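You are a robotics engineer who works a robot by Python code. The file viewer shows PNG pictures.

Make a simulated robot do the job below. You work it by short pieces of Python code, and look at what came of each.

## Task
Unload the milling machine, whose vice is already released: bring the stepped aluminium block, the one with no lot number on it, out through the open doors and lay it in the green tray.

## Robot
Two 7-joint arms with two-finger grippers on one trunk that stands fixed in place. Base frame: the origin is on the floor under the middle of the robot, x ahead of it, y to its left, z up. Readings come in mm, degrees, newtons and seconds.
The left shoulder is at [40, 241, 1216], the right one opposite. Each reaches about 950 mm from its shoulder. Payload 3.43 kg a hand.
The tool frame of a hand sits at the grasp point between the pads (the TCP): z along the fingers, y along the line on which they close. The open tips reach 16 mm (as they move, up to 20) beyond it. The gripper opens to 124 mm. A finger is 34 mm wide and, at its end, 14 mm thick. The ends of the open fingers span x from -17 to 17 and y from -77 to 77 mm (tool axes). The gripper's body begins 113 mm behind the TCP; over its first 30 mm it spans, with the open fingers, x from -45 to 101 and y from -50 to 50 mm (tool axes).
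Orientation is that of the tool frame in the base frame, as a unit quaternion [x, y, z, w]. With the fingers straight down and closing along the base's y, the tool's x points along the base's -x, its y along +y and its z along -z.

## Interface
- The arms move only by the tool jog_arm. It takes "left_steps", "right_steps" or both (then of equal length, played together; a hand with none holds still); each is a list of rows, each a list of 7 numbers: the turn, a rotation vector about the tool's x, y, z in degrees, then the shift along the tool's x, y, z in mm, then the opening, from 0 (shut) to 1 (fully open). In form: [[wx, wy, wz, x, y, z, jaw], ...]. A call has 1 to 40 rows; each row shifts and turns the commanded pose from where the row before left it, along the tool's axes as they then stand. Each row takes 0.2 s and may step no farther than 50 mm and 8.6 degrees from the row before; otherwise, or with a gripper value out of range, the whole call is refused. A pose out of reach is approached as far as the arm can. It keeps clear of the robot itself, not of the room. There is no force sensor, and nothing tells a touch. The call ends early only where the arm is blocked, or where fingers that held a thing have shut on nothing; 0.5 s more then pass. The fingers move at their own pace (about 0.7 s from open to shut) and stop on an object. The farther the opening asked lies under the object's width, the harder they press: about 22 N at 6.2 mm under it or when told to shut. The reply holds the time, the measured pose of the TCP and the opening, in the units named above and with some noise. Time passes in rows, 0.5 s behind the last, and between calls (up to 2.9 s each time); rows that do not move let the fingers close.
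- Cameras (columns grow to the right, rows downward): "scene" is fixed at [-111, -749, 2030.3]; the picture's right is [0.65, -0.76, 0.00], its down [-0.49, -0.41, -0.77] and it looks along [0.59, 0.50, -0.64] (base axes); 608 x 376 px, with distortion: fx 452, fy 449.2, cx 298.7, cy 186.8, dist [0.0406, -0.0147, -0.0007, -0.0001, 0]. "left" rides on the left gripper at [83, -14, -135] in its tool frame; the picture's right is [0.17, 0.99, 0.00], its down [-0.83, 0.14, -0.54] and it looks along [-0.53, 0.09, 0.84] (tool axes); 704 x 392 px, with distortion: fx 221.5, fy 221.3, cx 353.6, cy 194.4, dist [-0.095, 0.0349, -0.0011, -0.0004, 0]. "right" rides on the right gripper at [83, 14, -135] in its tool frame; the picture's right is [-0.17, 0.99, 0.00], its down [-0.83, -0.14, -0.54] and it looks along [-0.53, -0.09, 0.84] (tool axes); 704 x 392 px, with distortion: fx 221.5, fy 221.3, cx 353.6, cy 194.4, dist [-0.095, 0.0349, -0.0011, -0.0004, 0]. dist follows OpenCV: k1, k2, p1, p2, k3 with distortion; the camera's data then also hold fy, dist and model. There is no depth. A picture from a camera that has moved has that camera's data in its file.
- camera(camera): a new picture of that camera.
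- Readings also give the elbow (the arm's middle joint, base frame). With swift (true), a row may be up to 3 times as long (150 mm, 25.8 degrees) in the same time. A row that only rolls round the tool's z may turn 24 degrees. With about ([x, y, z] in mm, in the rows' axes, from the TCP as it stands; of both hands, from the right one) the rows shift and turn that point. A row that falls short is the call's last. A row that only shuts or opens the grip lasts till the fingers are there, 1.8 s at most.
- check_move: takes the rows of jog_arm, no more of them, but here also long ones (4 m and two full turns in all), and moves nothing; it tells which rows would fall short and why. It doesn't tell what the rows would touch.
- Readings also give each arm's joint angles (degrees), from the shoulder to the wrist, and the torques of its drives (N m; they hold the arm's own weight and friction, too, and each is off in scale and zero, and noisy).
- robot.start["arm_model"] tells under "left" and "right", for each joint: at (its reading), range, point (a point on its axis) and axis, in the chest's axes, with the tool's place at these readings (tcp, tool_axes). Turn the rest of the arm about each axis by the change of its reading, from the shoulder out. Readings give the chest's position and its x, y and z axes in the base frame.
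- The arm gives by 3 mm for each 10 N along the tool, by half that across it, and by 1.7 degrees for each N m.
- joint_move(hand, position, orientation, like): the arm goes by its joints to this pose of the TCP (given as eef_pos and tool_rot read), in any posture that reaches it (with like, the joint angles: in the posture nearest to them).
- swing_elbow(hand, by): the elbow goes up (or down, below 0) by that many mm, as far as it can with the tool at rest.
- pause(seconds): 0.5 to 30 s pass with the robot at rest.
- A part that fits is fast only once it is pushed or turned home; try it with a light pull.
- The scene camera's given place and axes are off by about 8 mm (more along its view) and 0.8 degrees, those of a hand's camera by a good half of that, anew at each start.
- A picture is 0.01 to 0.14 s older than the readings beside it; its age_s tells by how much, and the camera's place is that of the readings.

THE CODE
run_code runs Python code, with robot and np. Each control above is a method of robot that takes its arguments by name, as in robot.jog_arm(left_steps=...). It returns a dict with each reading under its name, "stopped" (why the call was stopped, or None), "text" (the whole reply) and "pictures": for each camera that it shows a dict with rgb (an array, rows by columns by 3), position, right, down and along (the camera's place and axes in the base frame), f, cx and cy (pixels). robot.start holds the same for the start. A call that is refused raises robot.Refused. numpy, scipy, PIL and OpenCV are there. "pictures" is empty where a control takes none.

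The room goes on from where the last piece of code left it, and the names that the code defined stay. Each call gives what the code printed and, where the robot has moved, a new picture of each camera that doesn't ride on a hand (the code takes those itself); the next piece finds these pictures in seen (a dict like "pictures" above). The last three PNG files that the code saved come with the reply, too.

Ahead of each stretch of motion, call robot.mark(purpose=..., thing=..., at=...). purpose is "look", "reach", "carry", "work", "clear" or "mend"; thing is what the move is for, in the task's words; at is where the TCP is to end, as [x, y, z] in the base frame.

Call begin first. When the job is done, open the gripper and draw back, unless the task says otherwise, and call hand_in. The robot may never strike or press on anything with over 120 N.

Request:
begin()

```text
The code runs in /workdir/runs/start0.
time_s: 0.0
left_eef_pos: [307.3, 146.7, 1415.5]
left_tool_rot: [-0.043, 0.999, -0.001, 0.0]
left_finger_gap: 124.0
left_joint angles: [155.2, 33.2, -98.7, 92.9, -92.4, 148.2, -167.5]
left_joint torques: [10.48, -3.13, 4.59, -6.61, 0.01, 0.07, -0.01]
left_elbow: [180.7, 416.6, 1505.0]
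right_eef_pos: [327.4, -94.0, 1461.6]
right_tool_rot: [-0.042, 0.999, 0.0, 0.0]
right_finger_gap: 123.9
right_joint angles: [159.9, 20.5, -106.8, 77.0, -144.8, -151.3, 118.6]
right_joint torques: [10.72, 0.12, 4.2, -6.19, 0.04, -0.03, -0.06]
right_elbow: [171.6, -343.9, 1543.0]
chest position: [0.3, -0.5, 1214.7]
chest axes: [[1.0, 0.0, 0.0], [0.0, 1.0, 0.0], [0.0, 0.0, 1.0]]
at 0 s; pictures: scene
```

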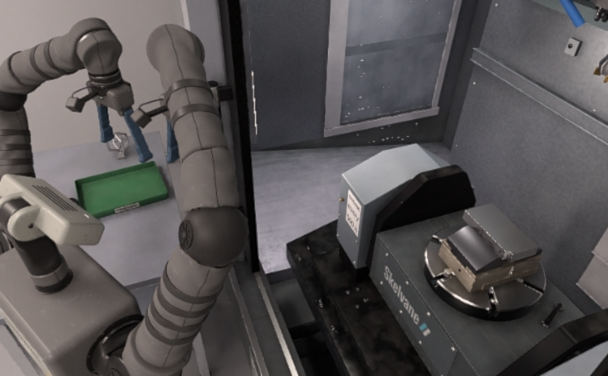

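```python
from PIL import Image
import cv2, json
print(robot.start.keys())
print(robot.start['arm_model'])
def save(p,name,s=2,crop=None):
    im=Image.fromarray(p['rgb'])
    if crop: im=im.crop(crop)
    im=im.resize((int(im.width*s),int(im.height*s)),Image.LANCZOS); im.save(name)
S0=robot.camera(camera='scene')['pictures']['scene']
print({k:v for k,v in S0.items() if k!='rgb'})
L0=robot.camera(camera='left')['pictures']['left']
R0=robot.camera(camera='right')['pictures']['right']
print({k:v for k,v in L0.items() if k!='rgb'})
print({k:v for k,v in R0.items() if k!='rgb'})
save(S0,'s.png',3);save(L0,'l.png',2);save(R0,'r.png',2)
```

```text
dict_keys(['stopped', 'text', 'time_s', 'left_eef_pos', 'left_tool_rot', 'left_finger_gap', 'left_joint angles', 'left_joint torques', 'left_elbow', 'right_eef_pos', 'right_tool_rot', 'right_finger_gap', 'right_joint angles', 'right_joint torques', 'right_elbow', 'chest position', 'chest axes', 'pictures', 'arm_model'])
{'left': {'at': [155.21, 33.24, -98.72, 92.95, -92.42, 148.18, -167.49], 'range': [[-66.0, 170.0], [-23.0, 147.0], [-147.0, 147.0], [2.0, 144.0], [-164.0, 164.0], [-164.0, 164.0], [-172.0, 172.0]], 'point': [[40.0, 168.3, 0.0], [40.0, 241.2, 0.0], [78.5, 301.5, 83.4], [179.9, 416.2, 291.5], [228.2, 341.1, 357.2], [306.6, 147.9, 445.2], [306.6, 147.8, 390.2]], 'axis': [[0.0, -1.0, 0.0], [-0.9078, 0.0, 0.4193], [-0.3507, -0.5482, -0.7593], [0.8625, 0.1267, -0.4899], [-0.3463, 0.8538, -0.3888], [0.1146, 0.8593, 0.4985], [-0.0002, 0.002, 1.0]], 'slides': [False, False, False, False, False, False, False], 'tcp': [306.7, 147.4, 200.2], 'tool_axes': [[-0.9964, -0.0854, -0.0001], [-0.0854, 0.9964, -0.002], [0.0002, -0.002, -1.0]]}, 'right': {'at': [159.87, 20.5, -106.82, 76.95, -144.77, -151.35, 118.6], 'range': [[-66.0, 170.0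], [-23.0, 147.0], [-147.0, 147.0], [2.0, 144.0], [-164.0, 164.0], [-164.0, 164.0], [-172.0, 172.0]], 'point': [[40.0, -168.4, 0.0], [40.0, -241.3, 0.0], [75.4, -279.7, 96.6], [170.2, -341.5, 328.8], [225.1, -273.9, 397.5], [326.9, -94.2, 489.9], [326.9, -94.2, 434.9]], 'axis': [[0.0, -1.0, 0.0], [0.9389, 0.0, -0.3442], [0.3224, -0.3502, 0.8794], [-0.8639, 0.271, 0.4246], [0.4498, 0.7944, 0.4082], [0.7228, 0.4772, -0.4998], [0.0003, 0.0003, -1.0]], 'slides': [False, False, False, False, False, False, False], 'tcp': [327.0, -94.1, 244.9], 'tool_axes': [[-0.9965, -0.0842, -0.0003], [-0.0842, 0.9965, 0.0002], [0.0003, 0.0003, -1.0]]}}
{'position': array([-111. , -749. , 2030.3]), 'right': array([ 0.6485, -0.7612,  0.    ]), 'down': array([-0.4857, -0.4138, -0.77  ]), 'along': array([ 0.5861,  0.4994, -0.638 ]), 'f': 452.0, 'cx': 298.7, 'cy': 186.8, 'fy': 449.2, 'dist': array([ 0.0406, -0.0147, -0.0007, -0.0001,  0.    ]), 'model': 'radial', 'age_s': 0.125}
{'position': array([ 224.2,  125.8, 1550.9]), 'right': array([-0.2487,  0.9686, -0.0015]), 'down': array([0.8156, 0.2102, 0.539 ]), 'along': array([ 0.5224,  0.1328, -0.8423]), 'f': 221.5, 'cx': 353.6, 'cy': 194.4, 'fy': 221.3, 'dist': array([-0.095 ,  0.0349, -0.0011, -0.0004,  0.    ]), 'model': 'radial', 'age_s': 0.103}
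{'position': array([ 242.1,  -88.4, 1595.7]), 'right': array([0.081 , 0.9967, 0.0014]), 'down': array([ 0.8397, -0.069 ,  0.5387]), 'along': array([ 0.537 , -0.0425, -0.8425]), 'f': 221.5, 'cx': 353.6, 'cy': 194.4, 'fy': 221.3, 'dist': array([-0.095 ,  0.0349, -0.0011, -0.0004,  0.    ]), 'model': 'radial', 'age_s': 0.116}
at 0 s; pictures: s.png, l.png, r.png
```

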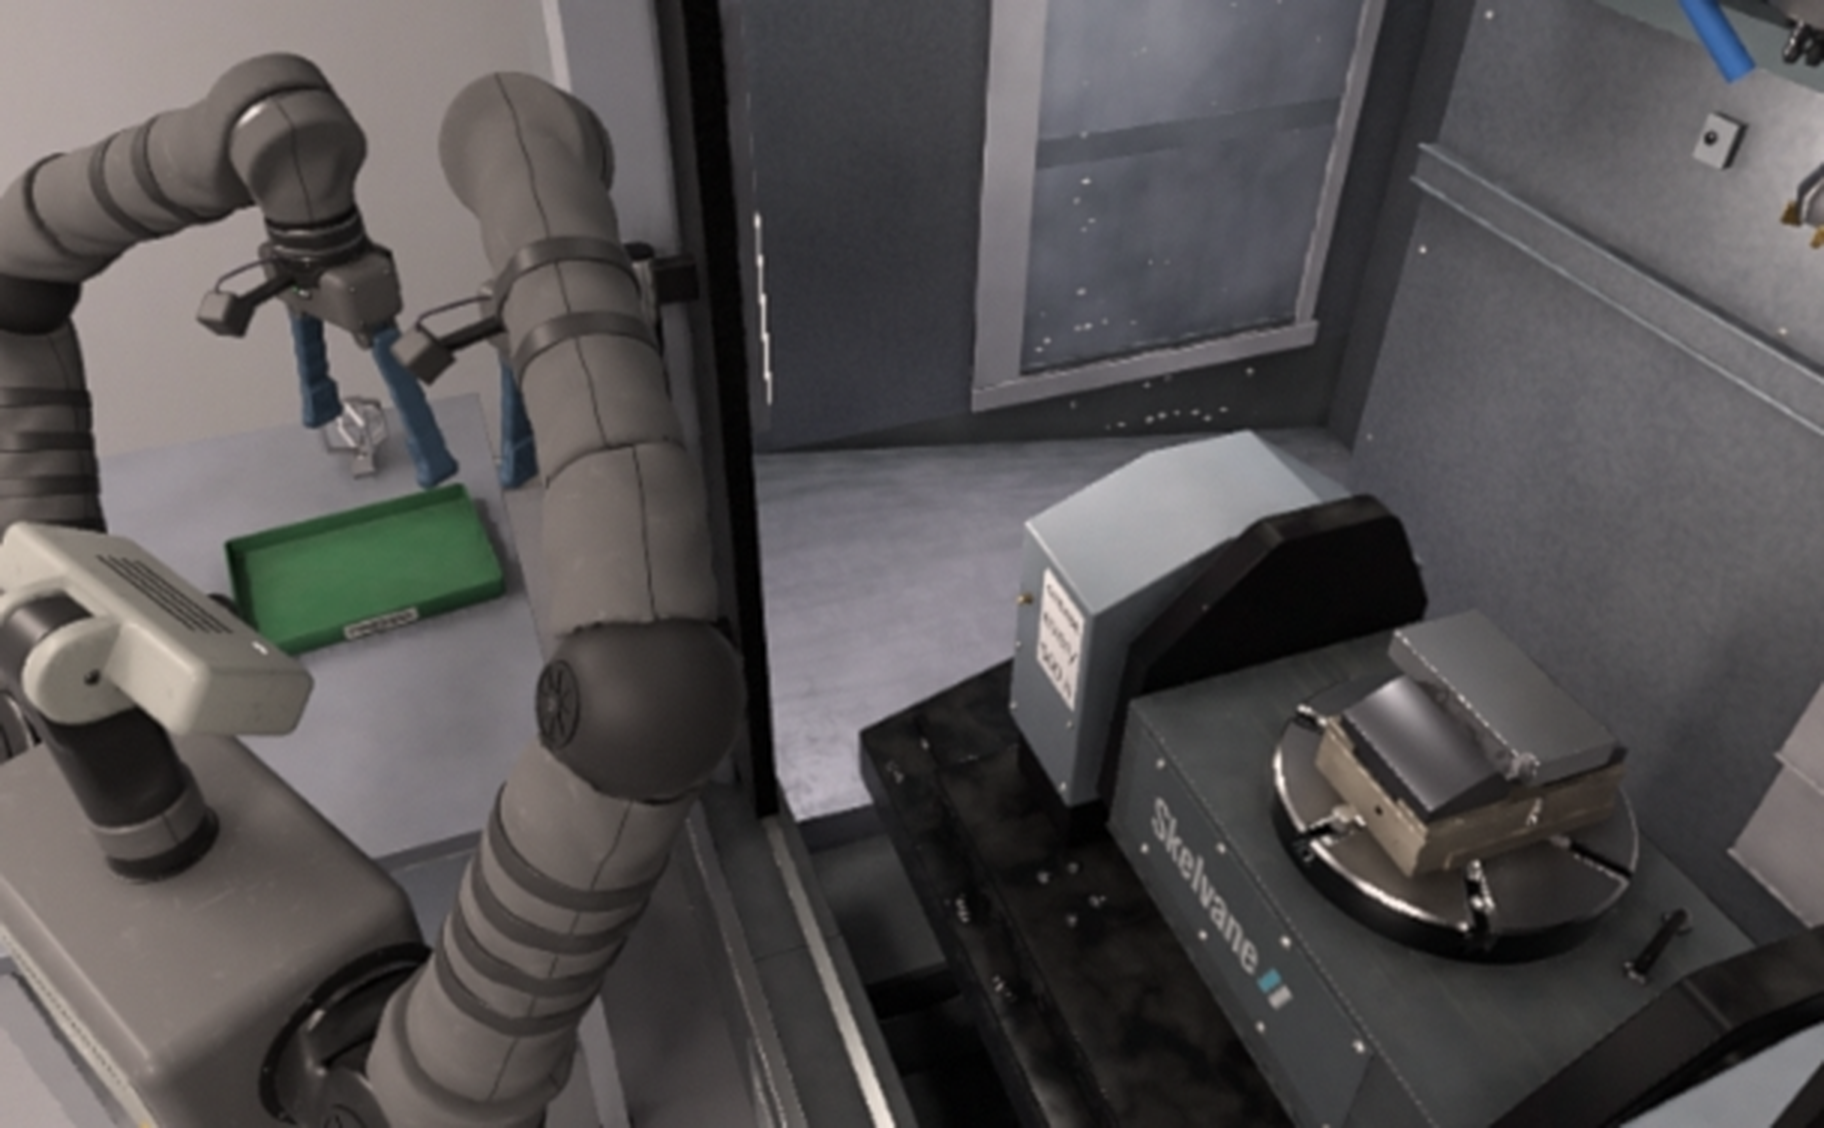

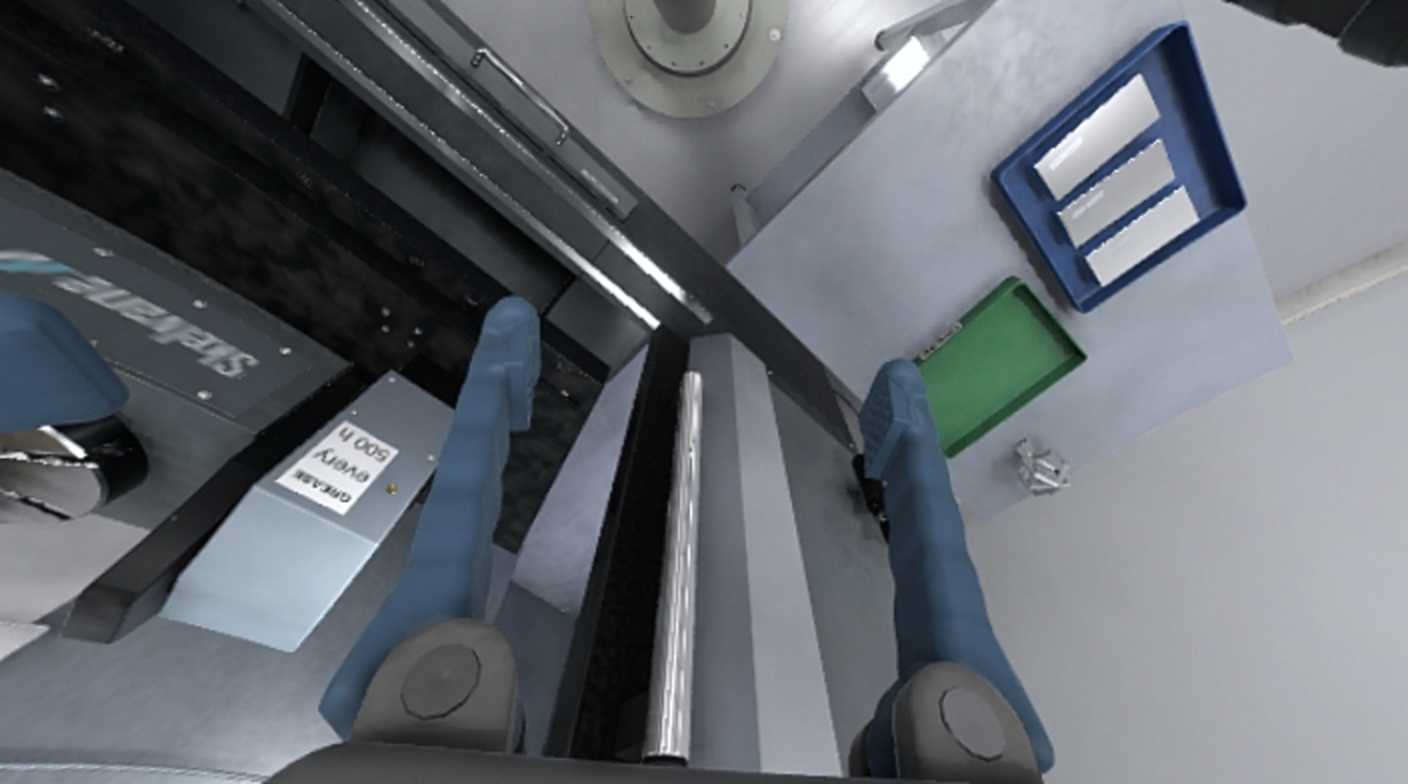

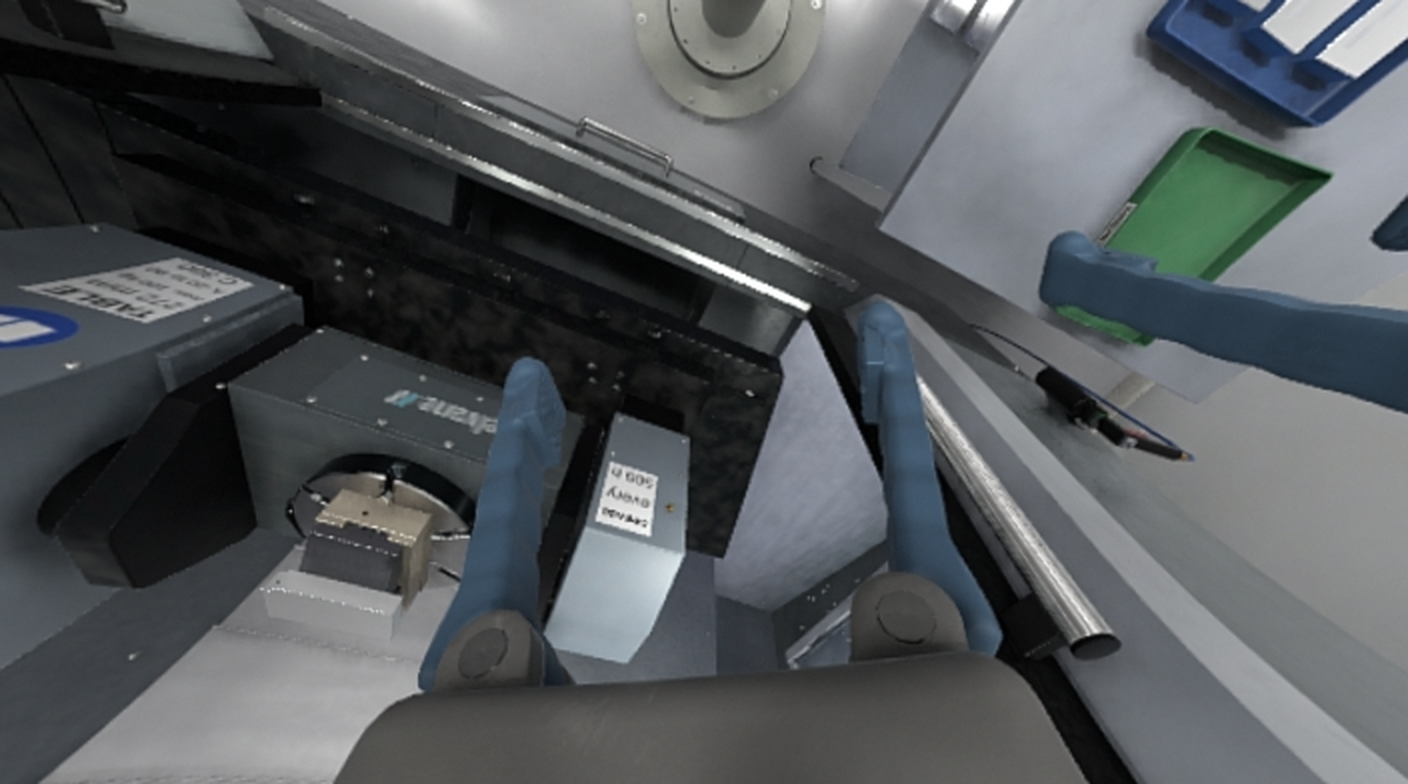

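```python
from scipy.spatial.transform import Rotation as Rot
from PIL import ImageDraw
def K(p): return np.array([[p['f'],0,p['cx']],[0,p.get('fy',p['f']),p['cy']],[0,0,1.]])
def ray(p,u,v):
    n=cv2.undistortPointsIter(np.array([[[u,v]]],float),K(p),np.array(p['dist'],float),None,None,(cv2.TERM_CRITERIA_COUNT|cv2.TERM_CRITERIA_EPS,100,1e-9))[0,0]
    d=n[0]*np.array(p['right'])+n[1]*np.array(p['down'])+np.array(p['along'])
    return np.array(p['position'],float),d/np.linalg.norm(d)
def proj(p,X):
    X=np.atleast_2d(np.array(X,float))-p['position']
    c=np.stack([X@p['right'],X@p['down'],X@p['along']],1)
    return cv2.projectPoints(c,np.zeros(3),np.zeros(3),K(p),np.array(p['dist'],float))[0][:,0]
def onz(p,u,v,z):
    o,d=ray(p,u,v); return o+d*(z-o[2])/d[2]
def tri(*obs):
    A=np.zeros((3,3));b=np.zeros(3);rs=[]
    for p,u,v in obs:
        o,d=ray(p,u,v);M=np.eye(3)-np.outer(d,d);A+=M;b+=M@o;rs.append((o,M))
    X=np.linalg.solve(A,b)
    return X.round(1),[round(float(np.linalg.norm(M@(X-o))),1) for o,M in rs]
def zoom(p,name,box,s,step=10,gamma=1.0,pts=None):
    a=(255*(p['rgb']/255.)**gamma).astype(np.uint8)
    im=Image.fromarray(a).crop(box); im=im.resize((im.width*s,im.height*s),Image.BICUBIC)
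    d=ImageDraw.Draw(im)
    for u in range(-(-box[0]//step)*step,box[2],step):
        x=(u-box[0]+.5)*s; d.line([x,0,x,8],fill=(255,255,0)); d.text((x+2,8),str(u),fill=(255,255,0))
        for v in range(-(-box[1]//step)*step,box[3],step):
            y=(v-box[1]+.5)*s; d.ellipse([x-1,y-1,x+1,y+1],fill=(255,255,0))
    for v in range(-(-box[1]//step)*step,box[3],step):
        y=(v-box[1]+.5)*s; d.line([0,y,8,y],fill=(255,255,0)); d.text((10,y-4),str(v),fill=(255,255,0))
    if pts is not None:
        for u,v in pts:
            x=(u-box[0]+.5)*s;y=(v-box[1]+.5)*s; d.ellipse([x-3,y-3,x+3,y+3],outline=(255,0,0))
    im.save(name)
zoom(S0,'s.png',(415,190,565,325),9)
zoom(R0,'r.png',(115,215,255,335),9)
```

```text
at 0 s; pictures: s.png, r.png
```

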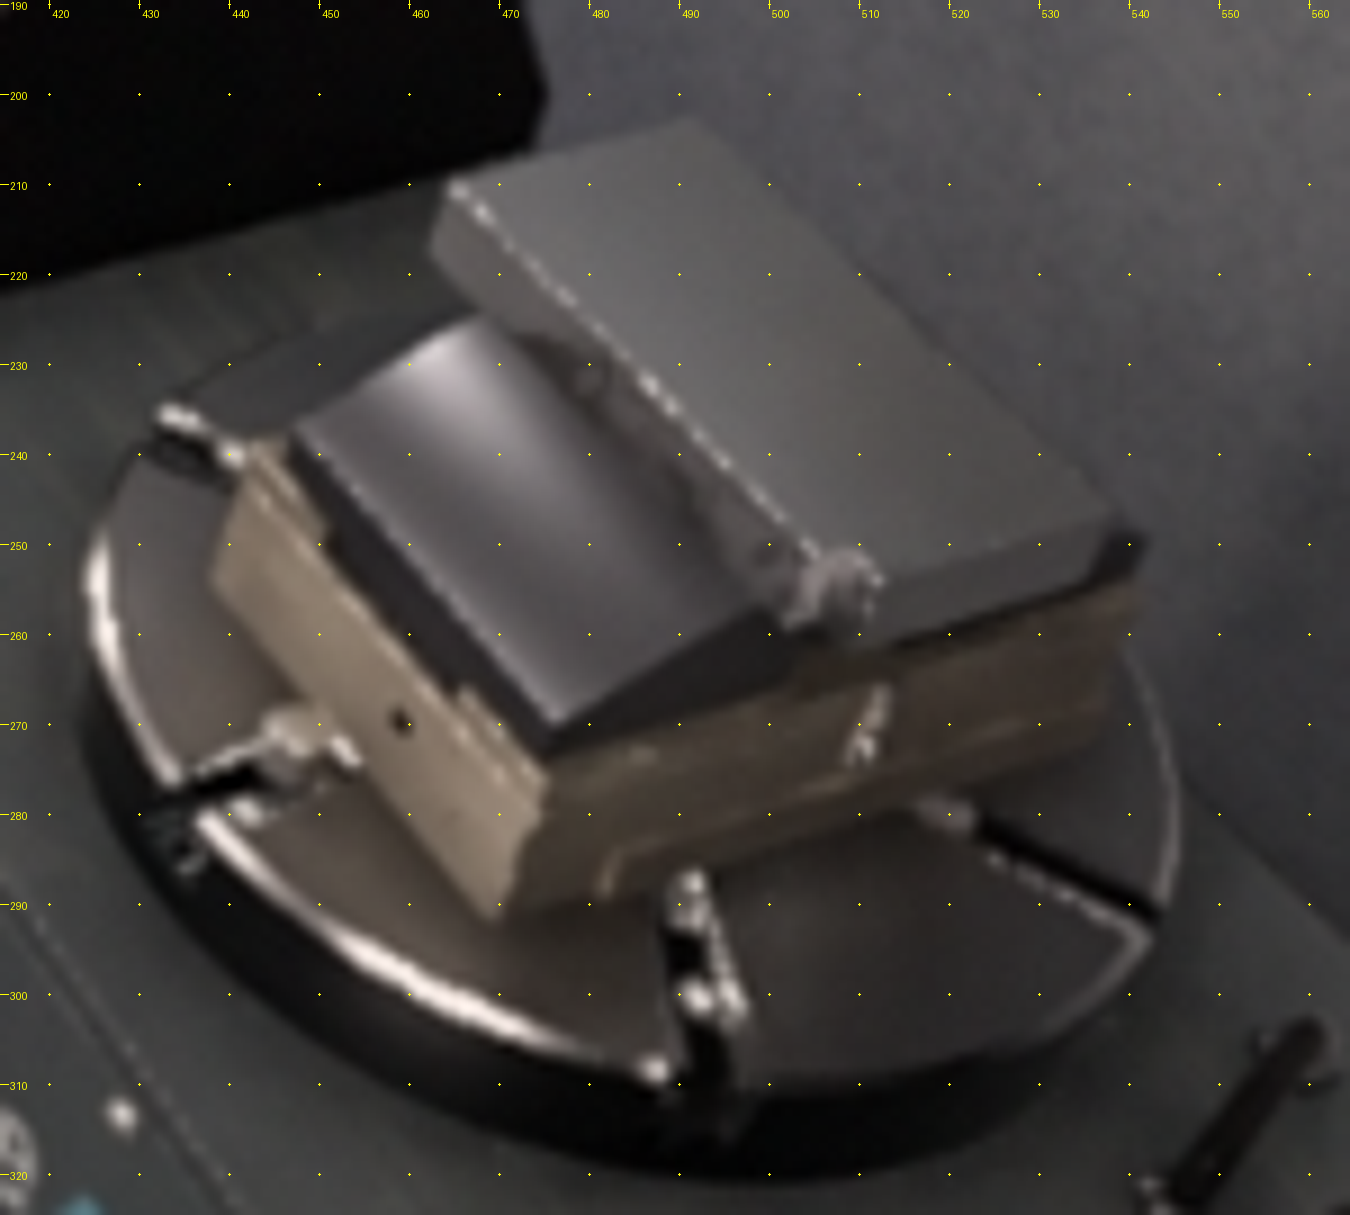

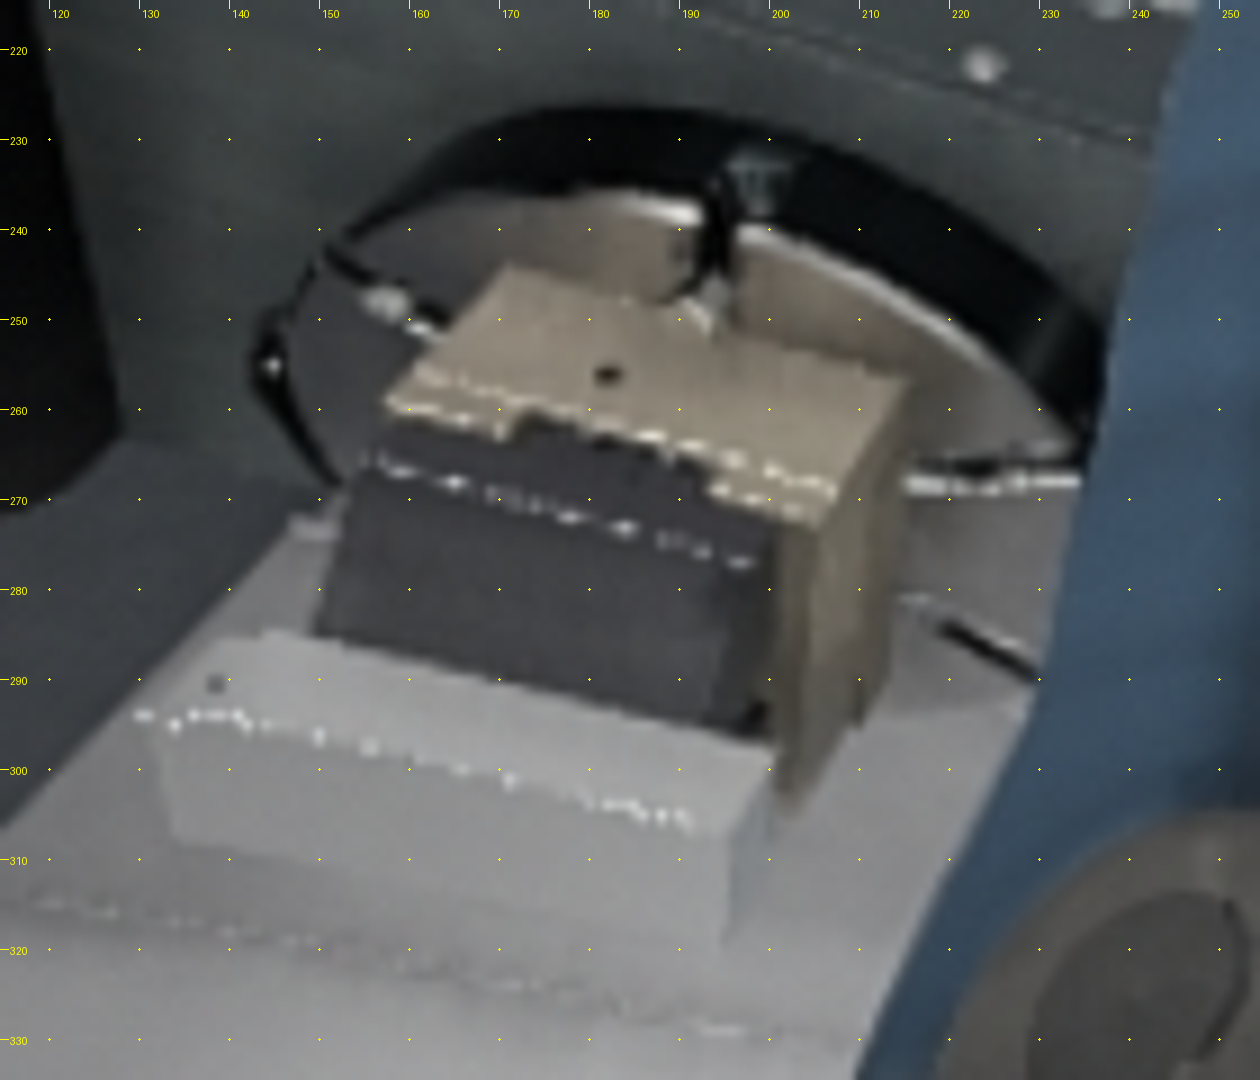

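```python
for n,s,r in [('hole',(459,269.5),(182,256)),('vb-',(469.5,291.5),(171,244)),('vb+',(438,254),(216,257)),('j+',(447,237),(199,277.5)),('j-',(476,270),(155,266)),
 ('bn+',(464.5,209.5),(195,307)),('bn-',(511,254),(130,294)),('bf+',(491,202.5),(195,320)),('bf-',(538,247),(134,308)),('bnb+',(462,217.5),(200.5,298))]:
    print(n,tri((S0,*s),(R0,*r)))
zoom(S0,'s.png',(60,120,200,240),9)
zoom(R0,'r.png',(500,40,690,200),7)
zoom(L0,'l.png',(420,110,570,270),7)
```

```text
hole (array([ 651.3, -585.8, 1208.6]), [2.4, 2.4])
vb- (array([ 630.9, -626.8, 1181.8]), [2.5, 2.5])
vb+ (array([ 690.3, -519.2, 1180.3]), [2.6, 2.6])
j+ (array([ 688.5, -528.9, 1250.2]), [1.6, 1.6])
j- (array([ 636.6, -622.7, 1251. ]), [0.9, 0.9])
bn+ (array([ 741.2, -534.8, 1303.1]), [3.6, 3.6])
bn- (array([ 674.9, -668.8, 1302.8]), [2.2, 2.2])
bf+ (array([ 808.3, -571.3, 1301.1]), [3.5, 3.5])
bf- (array([ 737.8, -704.3, 1299.7]), [0.9, 0.9])
bnb+ (array([ 741.1, -534.9, 1277.7]), [3.3, 3.3])
at 0 s; pictures: s.png, r.png, l.png
```

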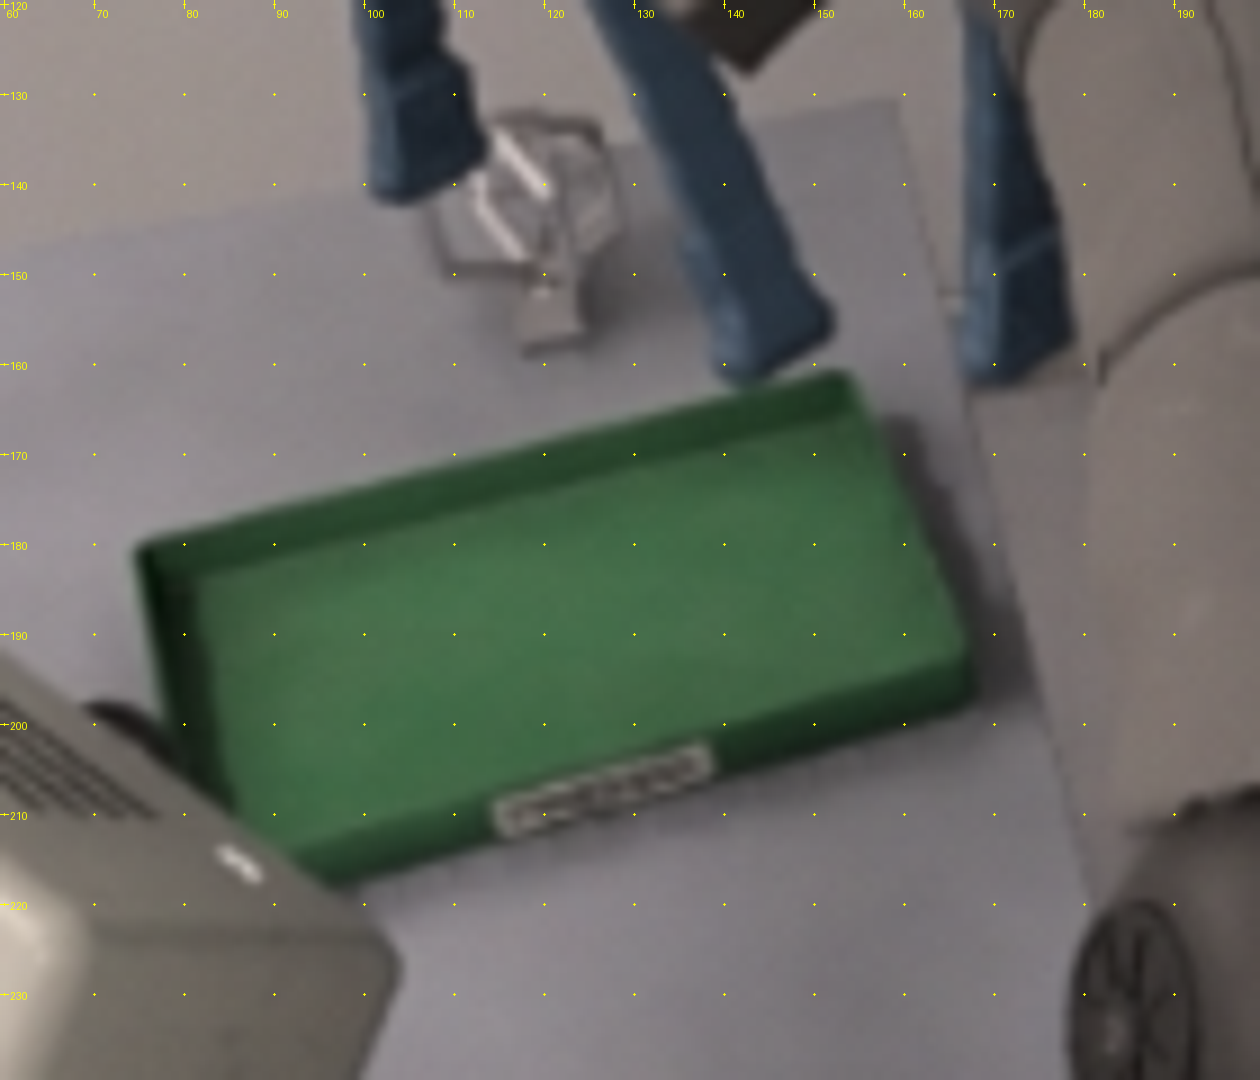

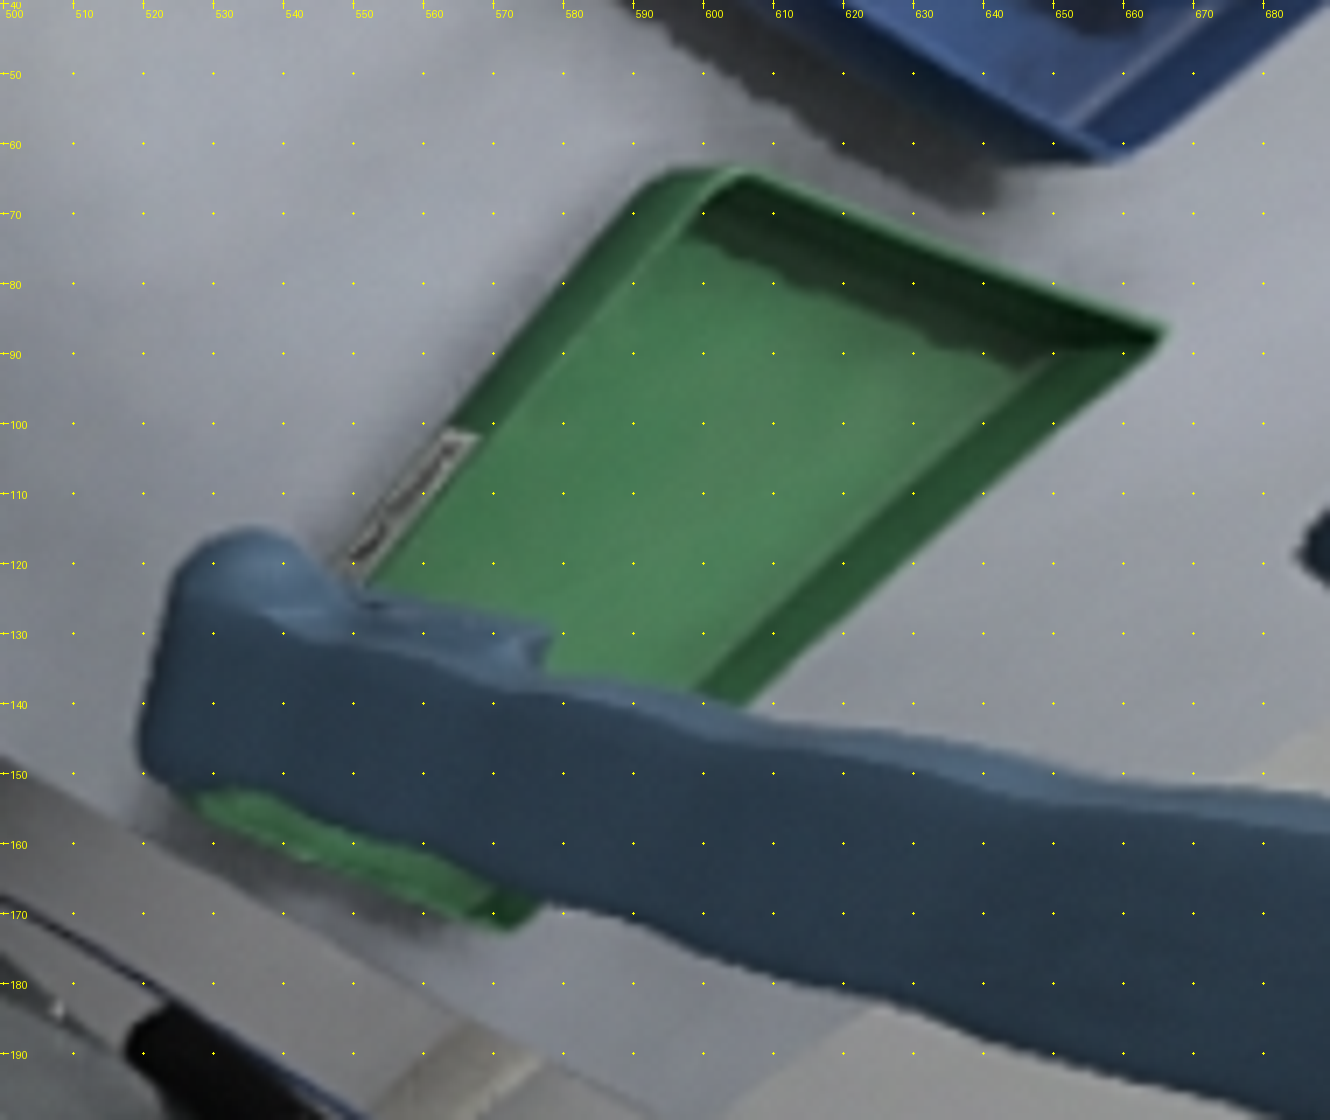

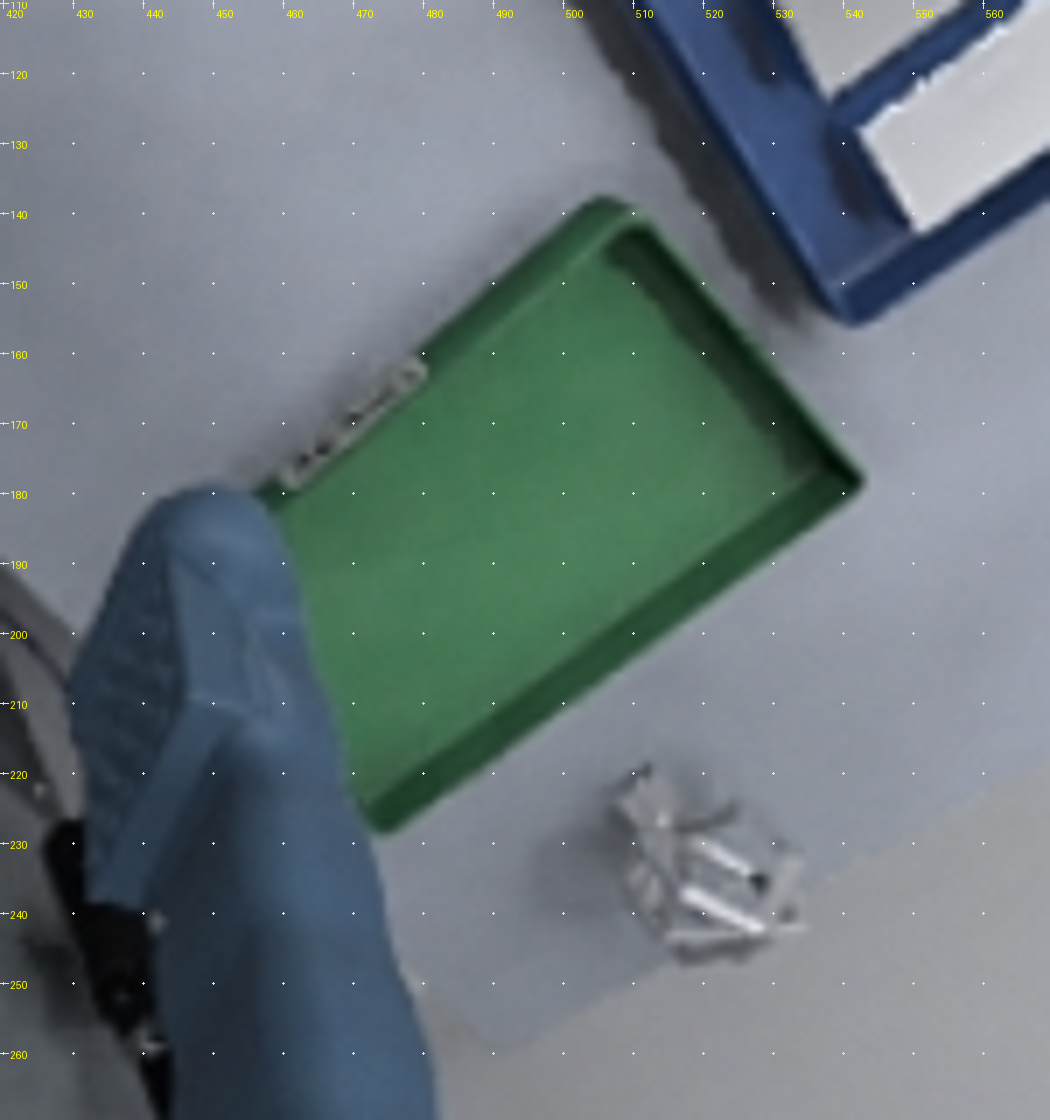

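```python
print('far-left',tri((S0,74.5,180),(R0,666,86.5),(L0,543,178)))
print('far-right',tri((S0,153.5,160.5),(R0,573,172.5),(L0,474,229)))
print('near-left',tri((R0,604,63.5),(L0,510,140)))
print('label L',tri((S0,114.5,208),(R0,568,102),(L0,480.5,163)))
print('bench corner',tri((S0,159,130.5),(R0,600,201),(L0,491,260)))
print('bench near corner',tri((R0,440,114),(L0,363,133)))
zoom(S0,'s.png',(150,0,330,376),4,step=20,gamma=0.6)
zoom(R0,'r.png',(0,0,704,392),2,step=40,gamma=0.6)
zoom(L0,'l.png',(0,0,704,392),2,step=40,gamma=0.6)
```

```text
far-left (array([408.9, 917.5, 836.5]), [5.6, 12.7, 7.1])
far-right (array([702.7, 785.6, 838.9]), [3.9, 10.5, 6.6])
near-left (array([325.2, 774.2, 748.3]), [4.5, 4.5])
label L (array([421.3, 645.6, 831.7]), [4.4, 9.9, 5.6])
bench corner (array([ 900.9, 1036.7,  795.5]), [5.4, 12.1, 7.5])
bench near corner (array([448.7, 217.4, 761.9]), [1.1, 1.1])
at 0 s; pictures: s.png, r.png, l.png
```

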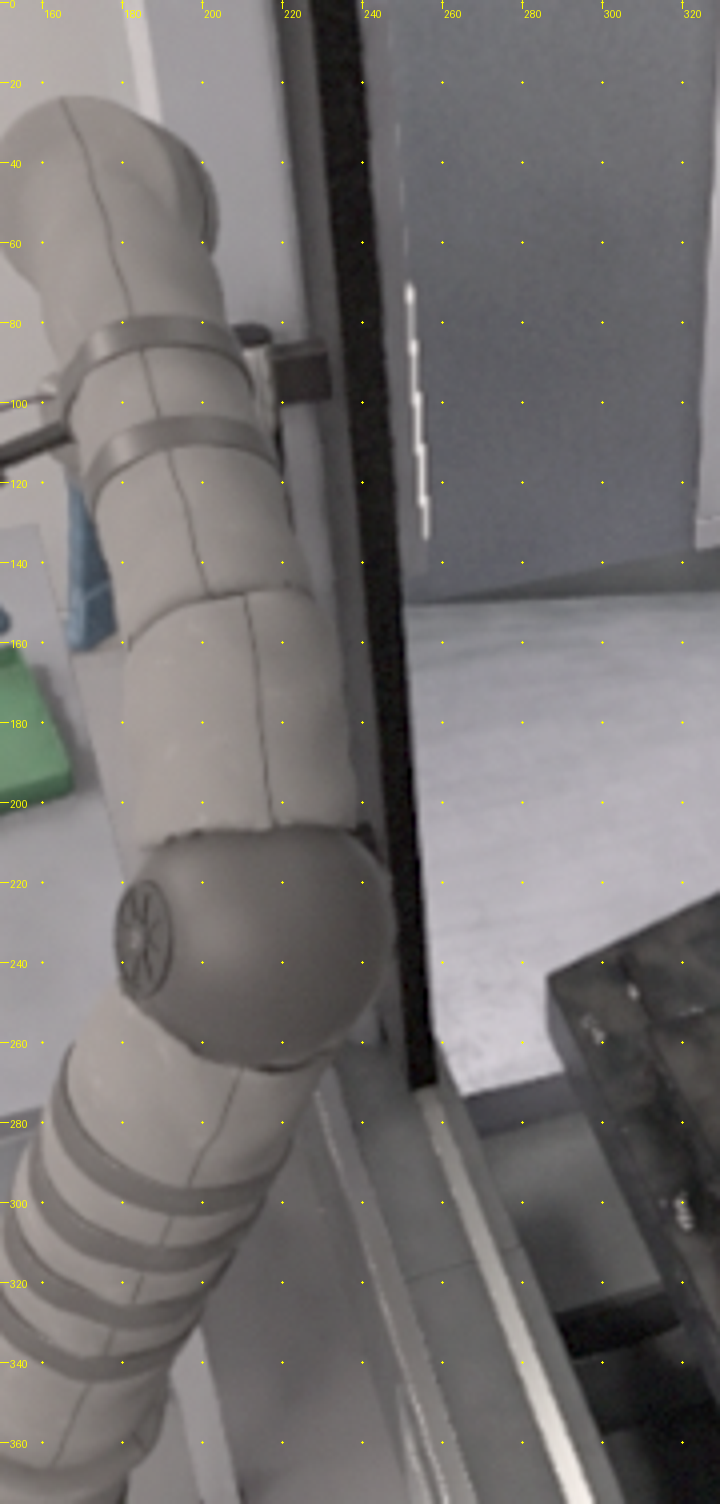

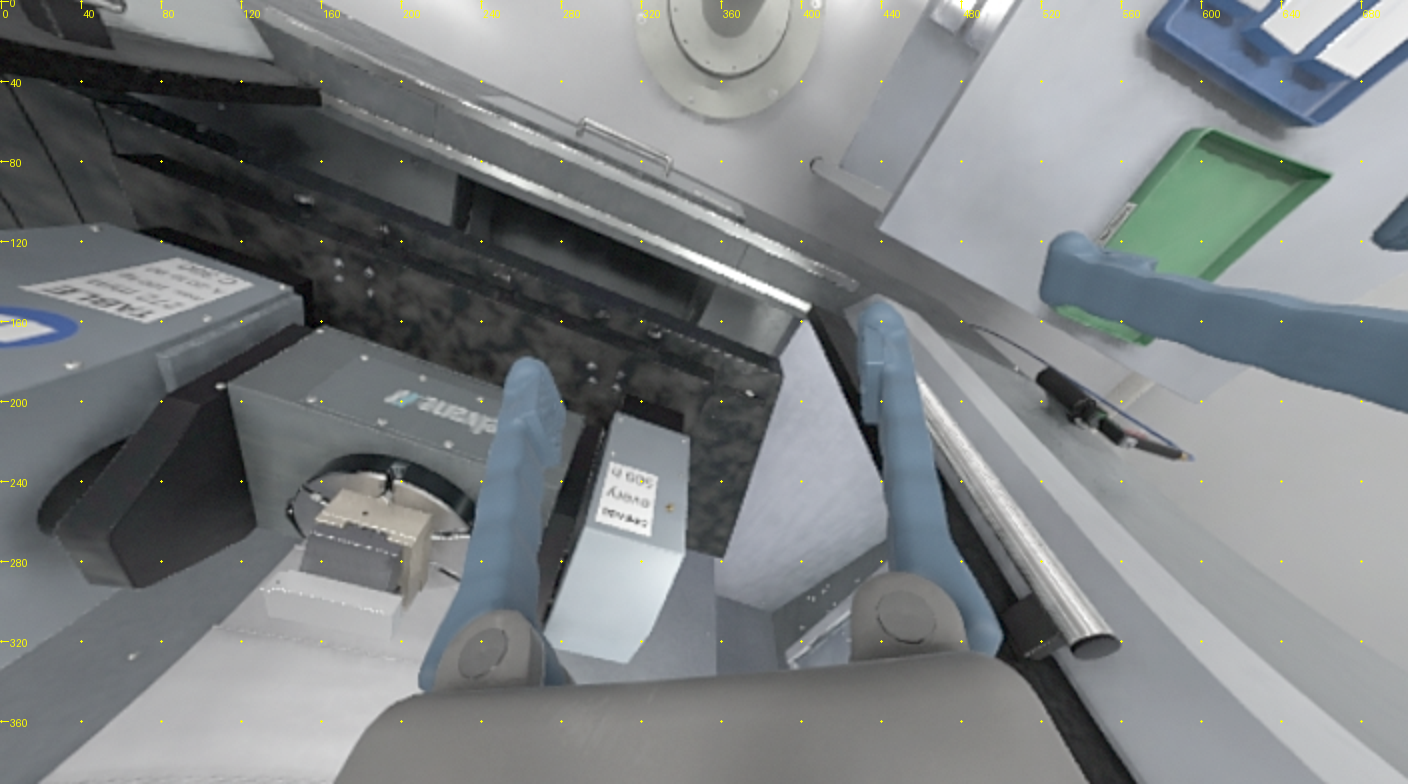

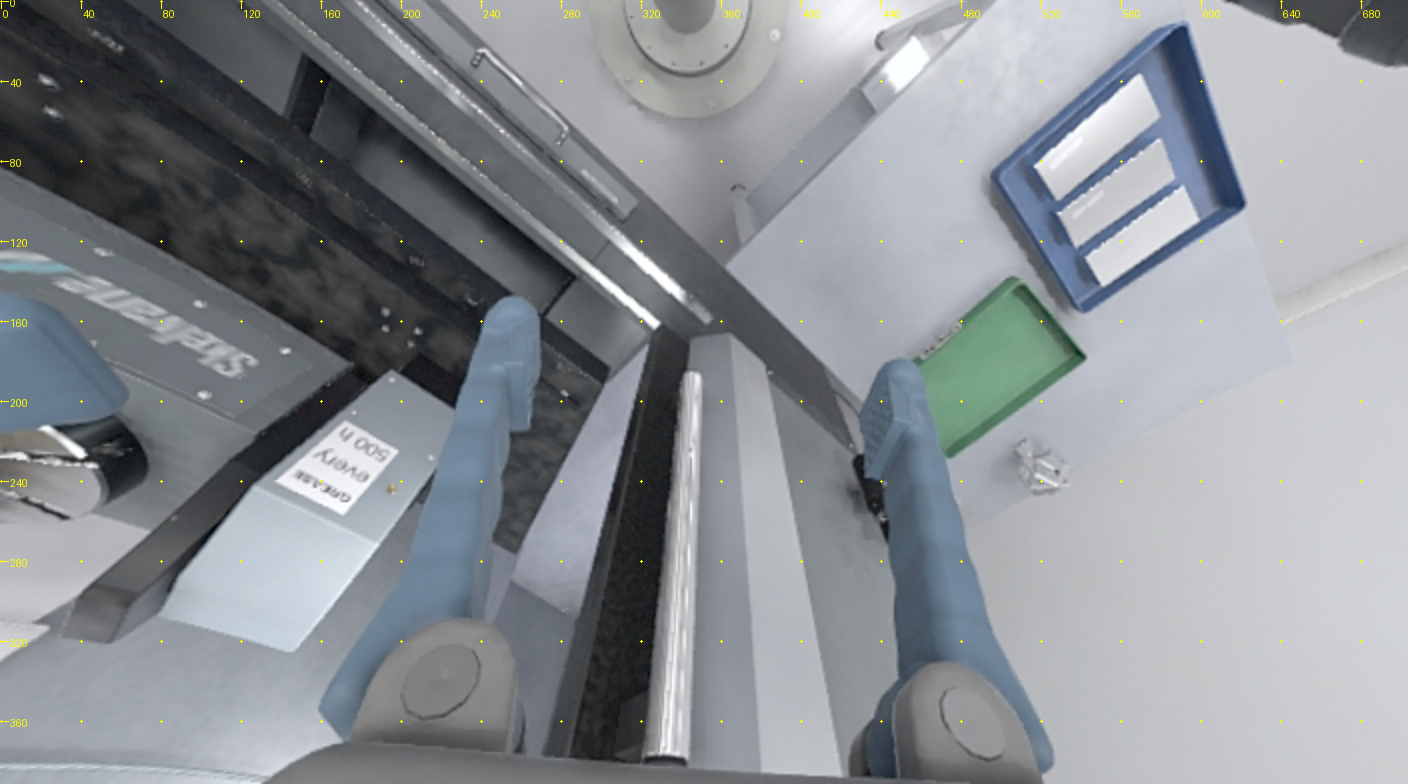

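```python
def avg(cam,n=12):
    ps=[robot.camera(camera=cam)['pictures'][cam] for _ in range(n)]
    p=dict(ps[-1]); p['f32']=np.mean([q['rgb'].astype(np.float32) for q in ps],0); p['rgb']=p['f32'].round().astype(np.uint8)
    for k in ['position','right','down','along']: p[k]=np.mean([q[k] for q in ps],0)
    return p
S0=avg('scene');R0=avg('right');L0=avg('left')
def zoom2(p,name,box,s,lo,hi,rot=False):
    a=p.get('f32',p['rgb'].astype(np.float32))[box[1]:box[3],box[0]:box[2]]
    a=cv2.resize(a,None,fx=s,fy=s,interpolation=cv2.INTER_LANCZOS4)
    a=np.clip((a-lo)/(hi-lo)*255,0,255).astype(np.uint8)
    if rot: a=a[::-1,::-1]
    Image.fromarray(a).save(name)
zoom2(S0,'s.png',(435,192,555,292),11,20,140)
zoom2(R0,'r.png',(120,260,220,330),12,110,190,True)
zoom2(L0,'l.png',(490,0,640,160),7,60,255,True)
```

```text
at 0 s; pictures: s.png, r.png, l.png
```

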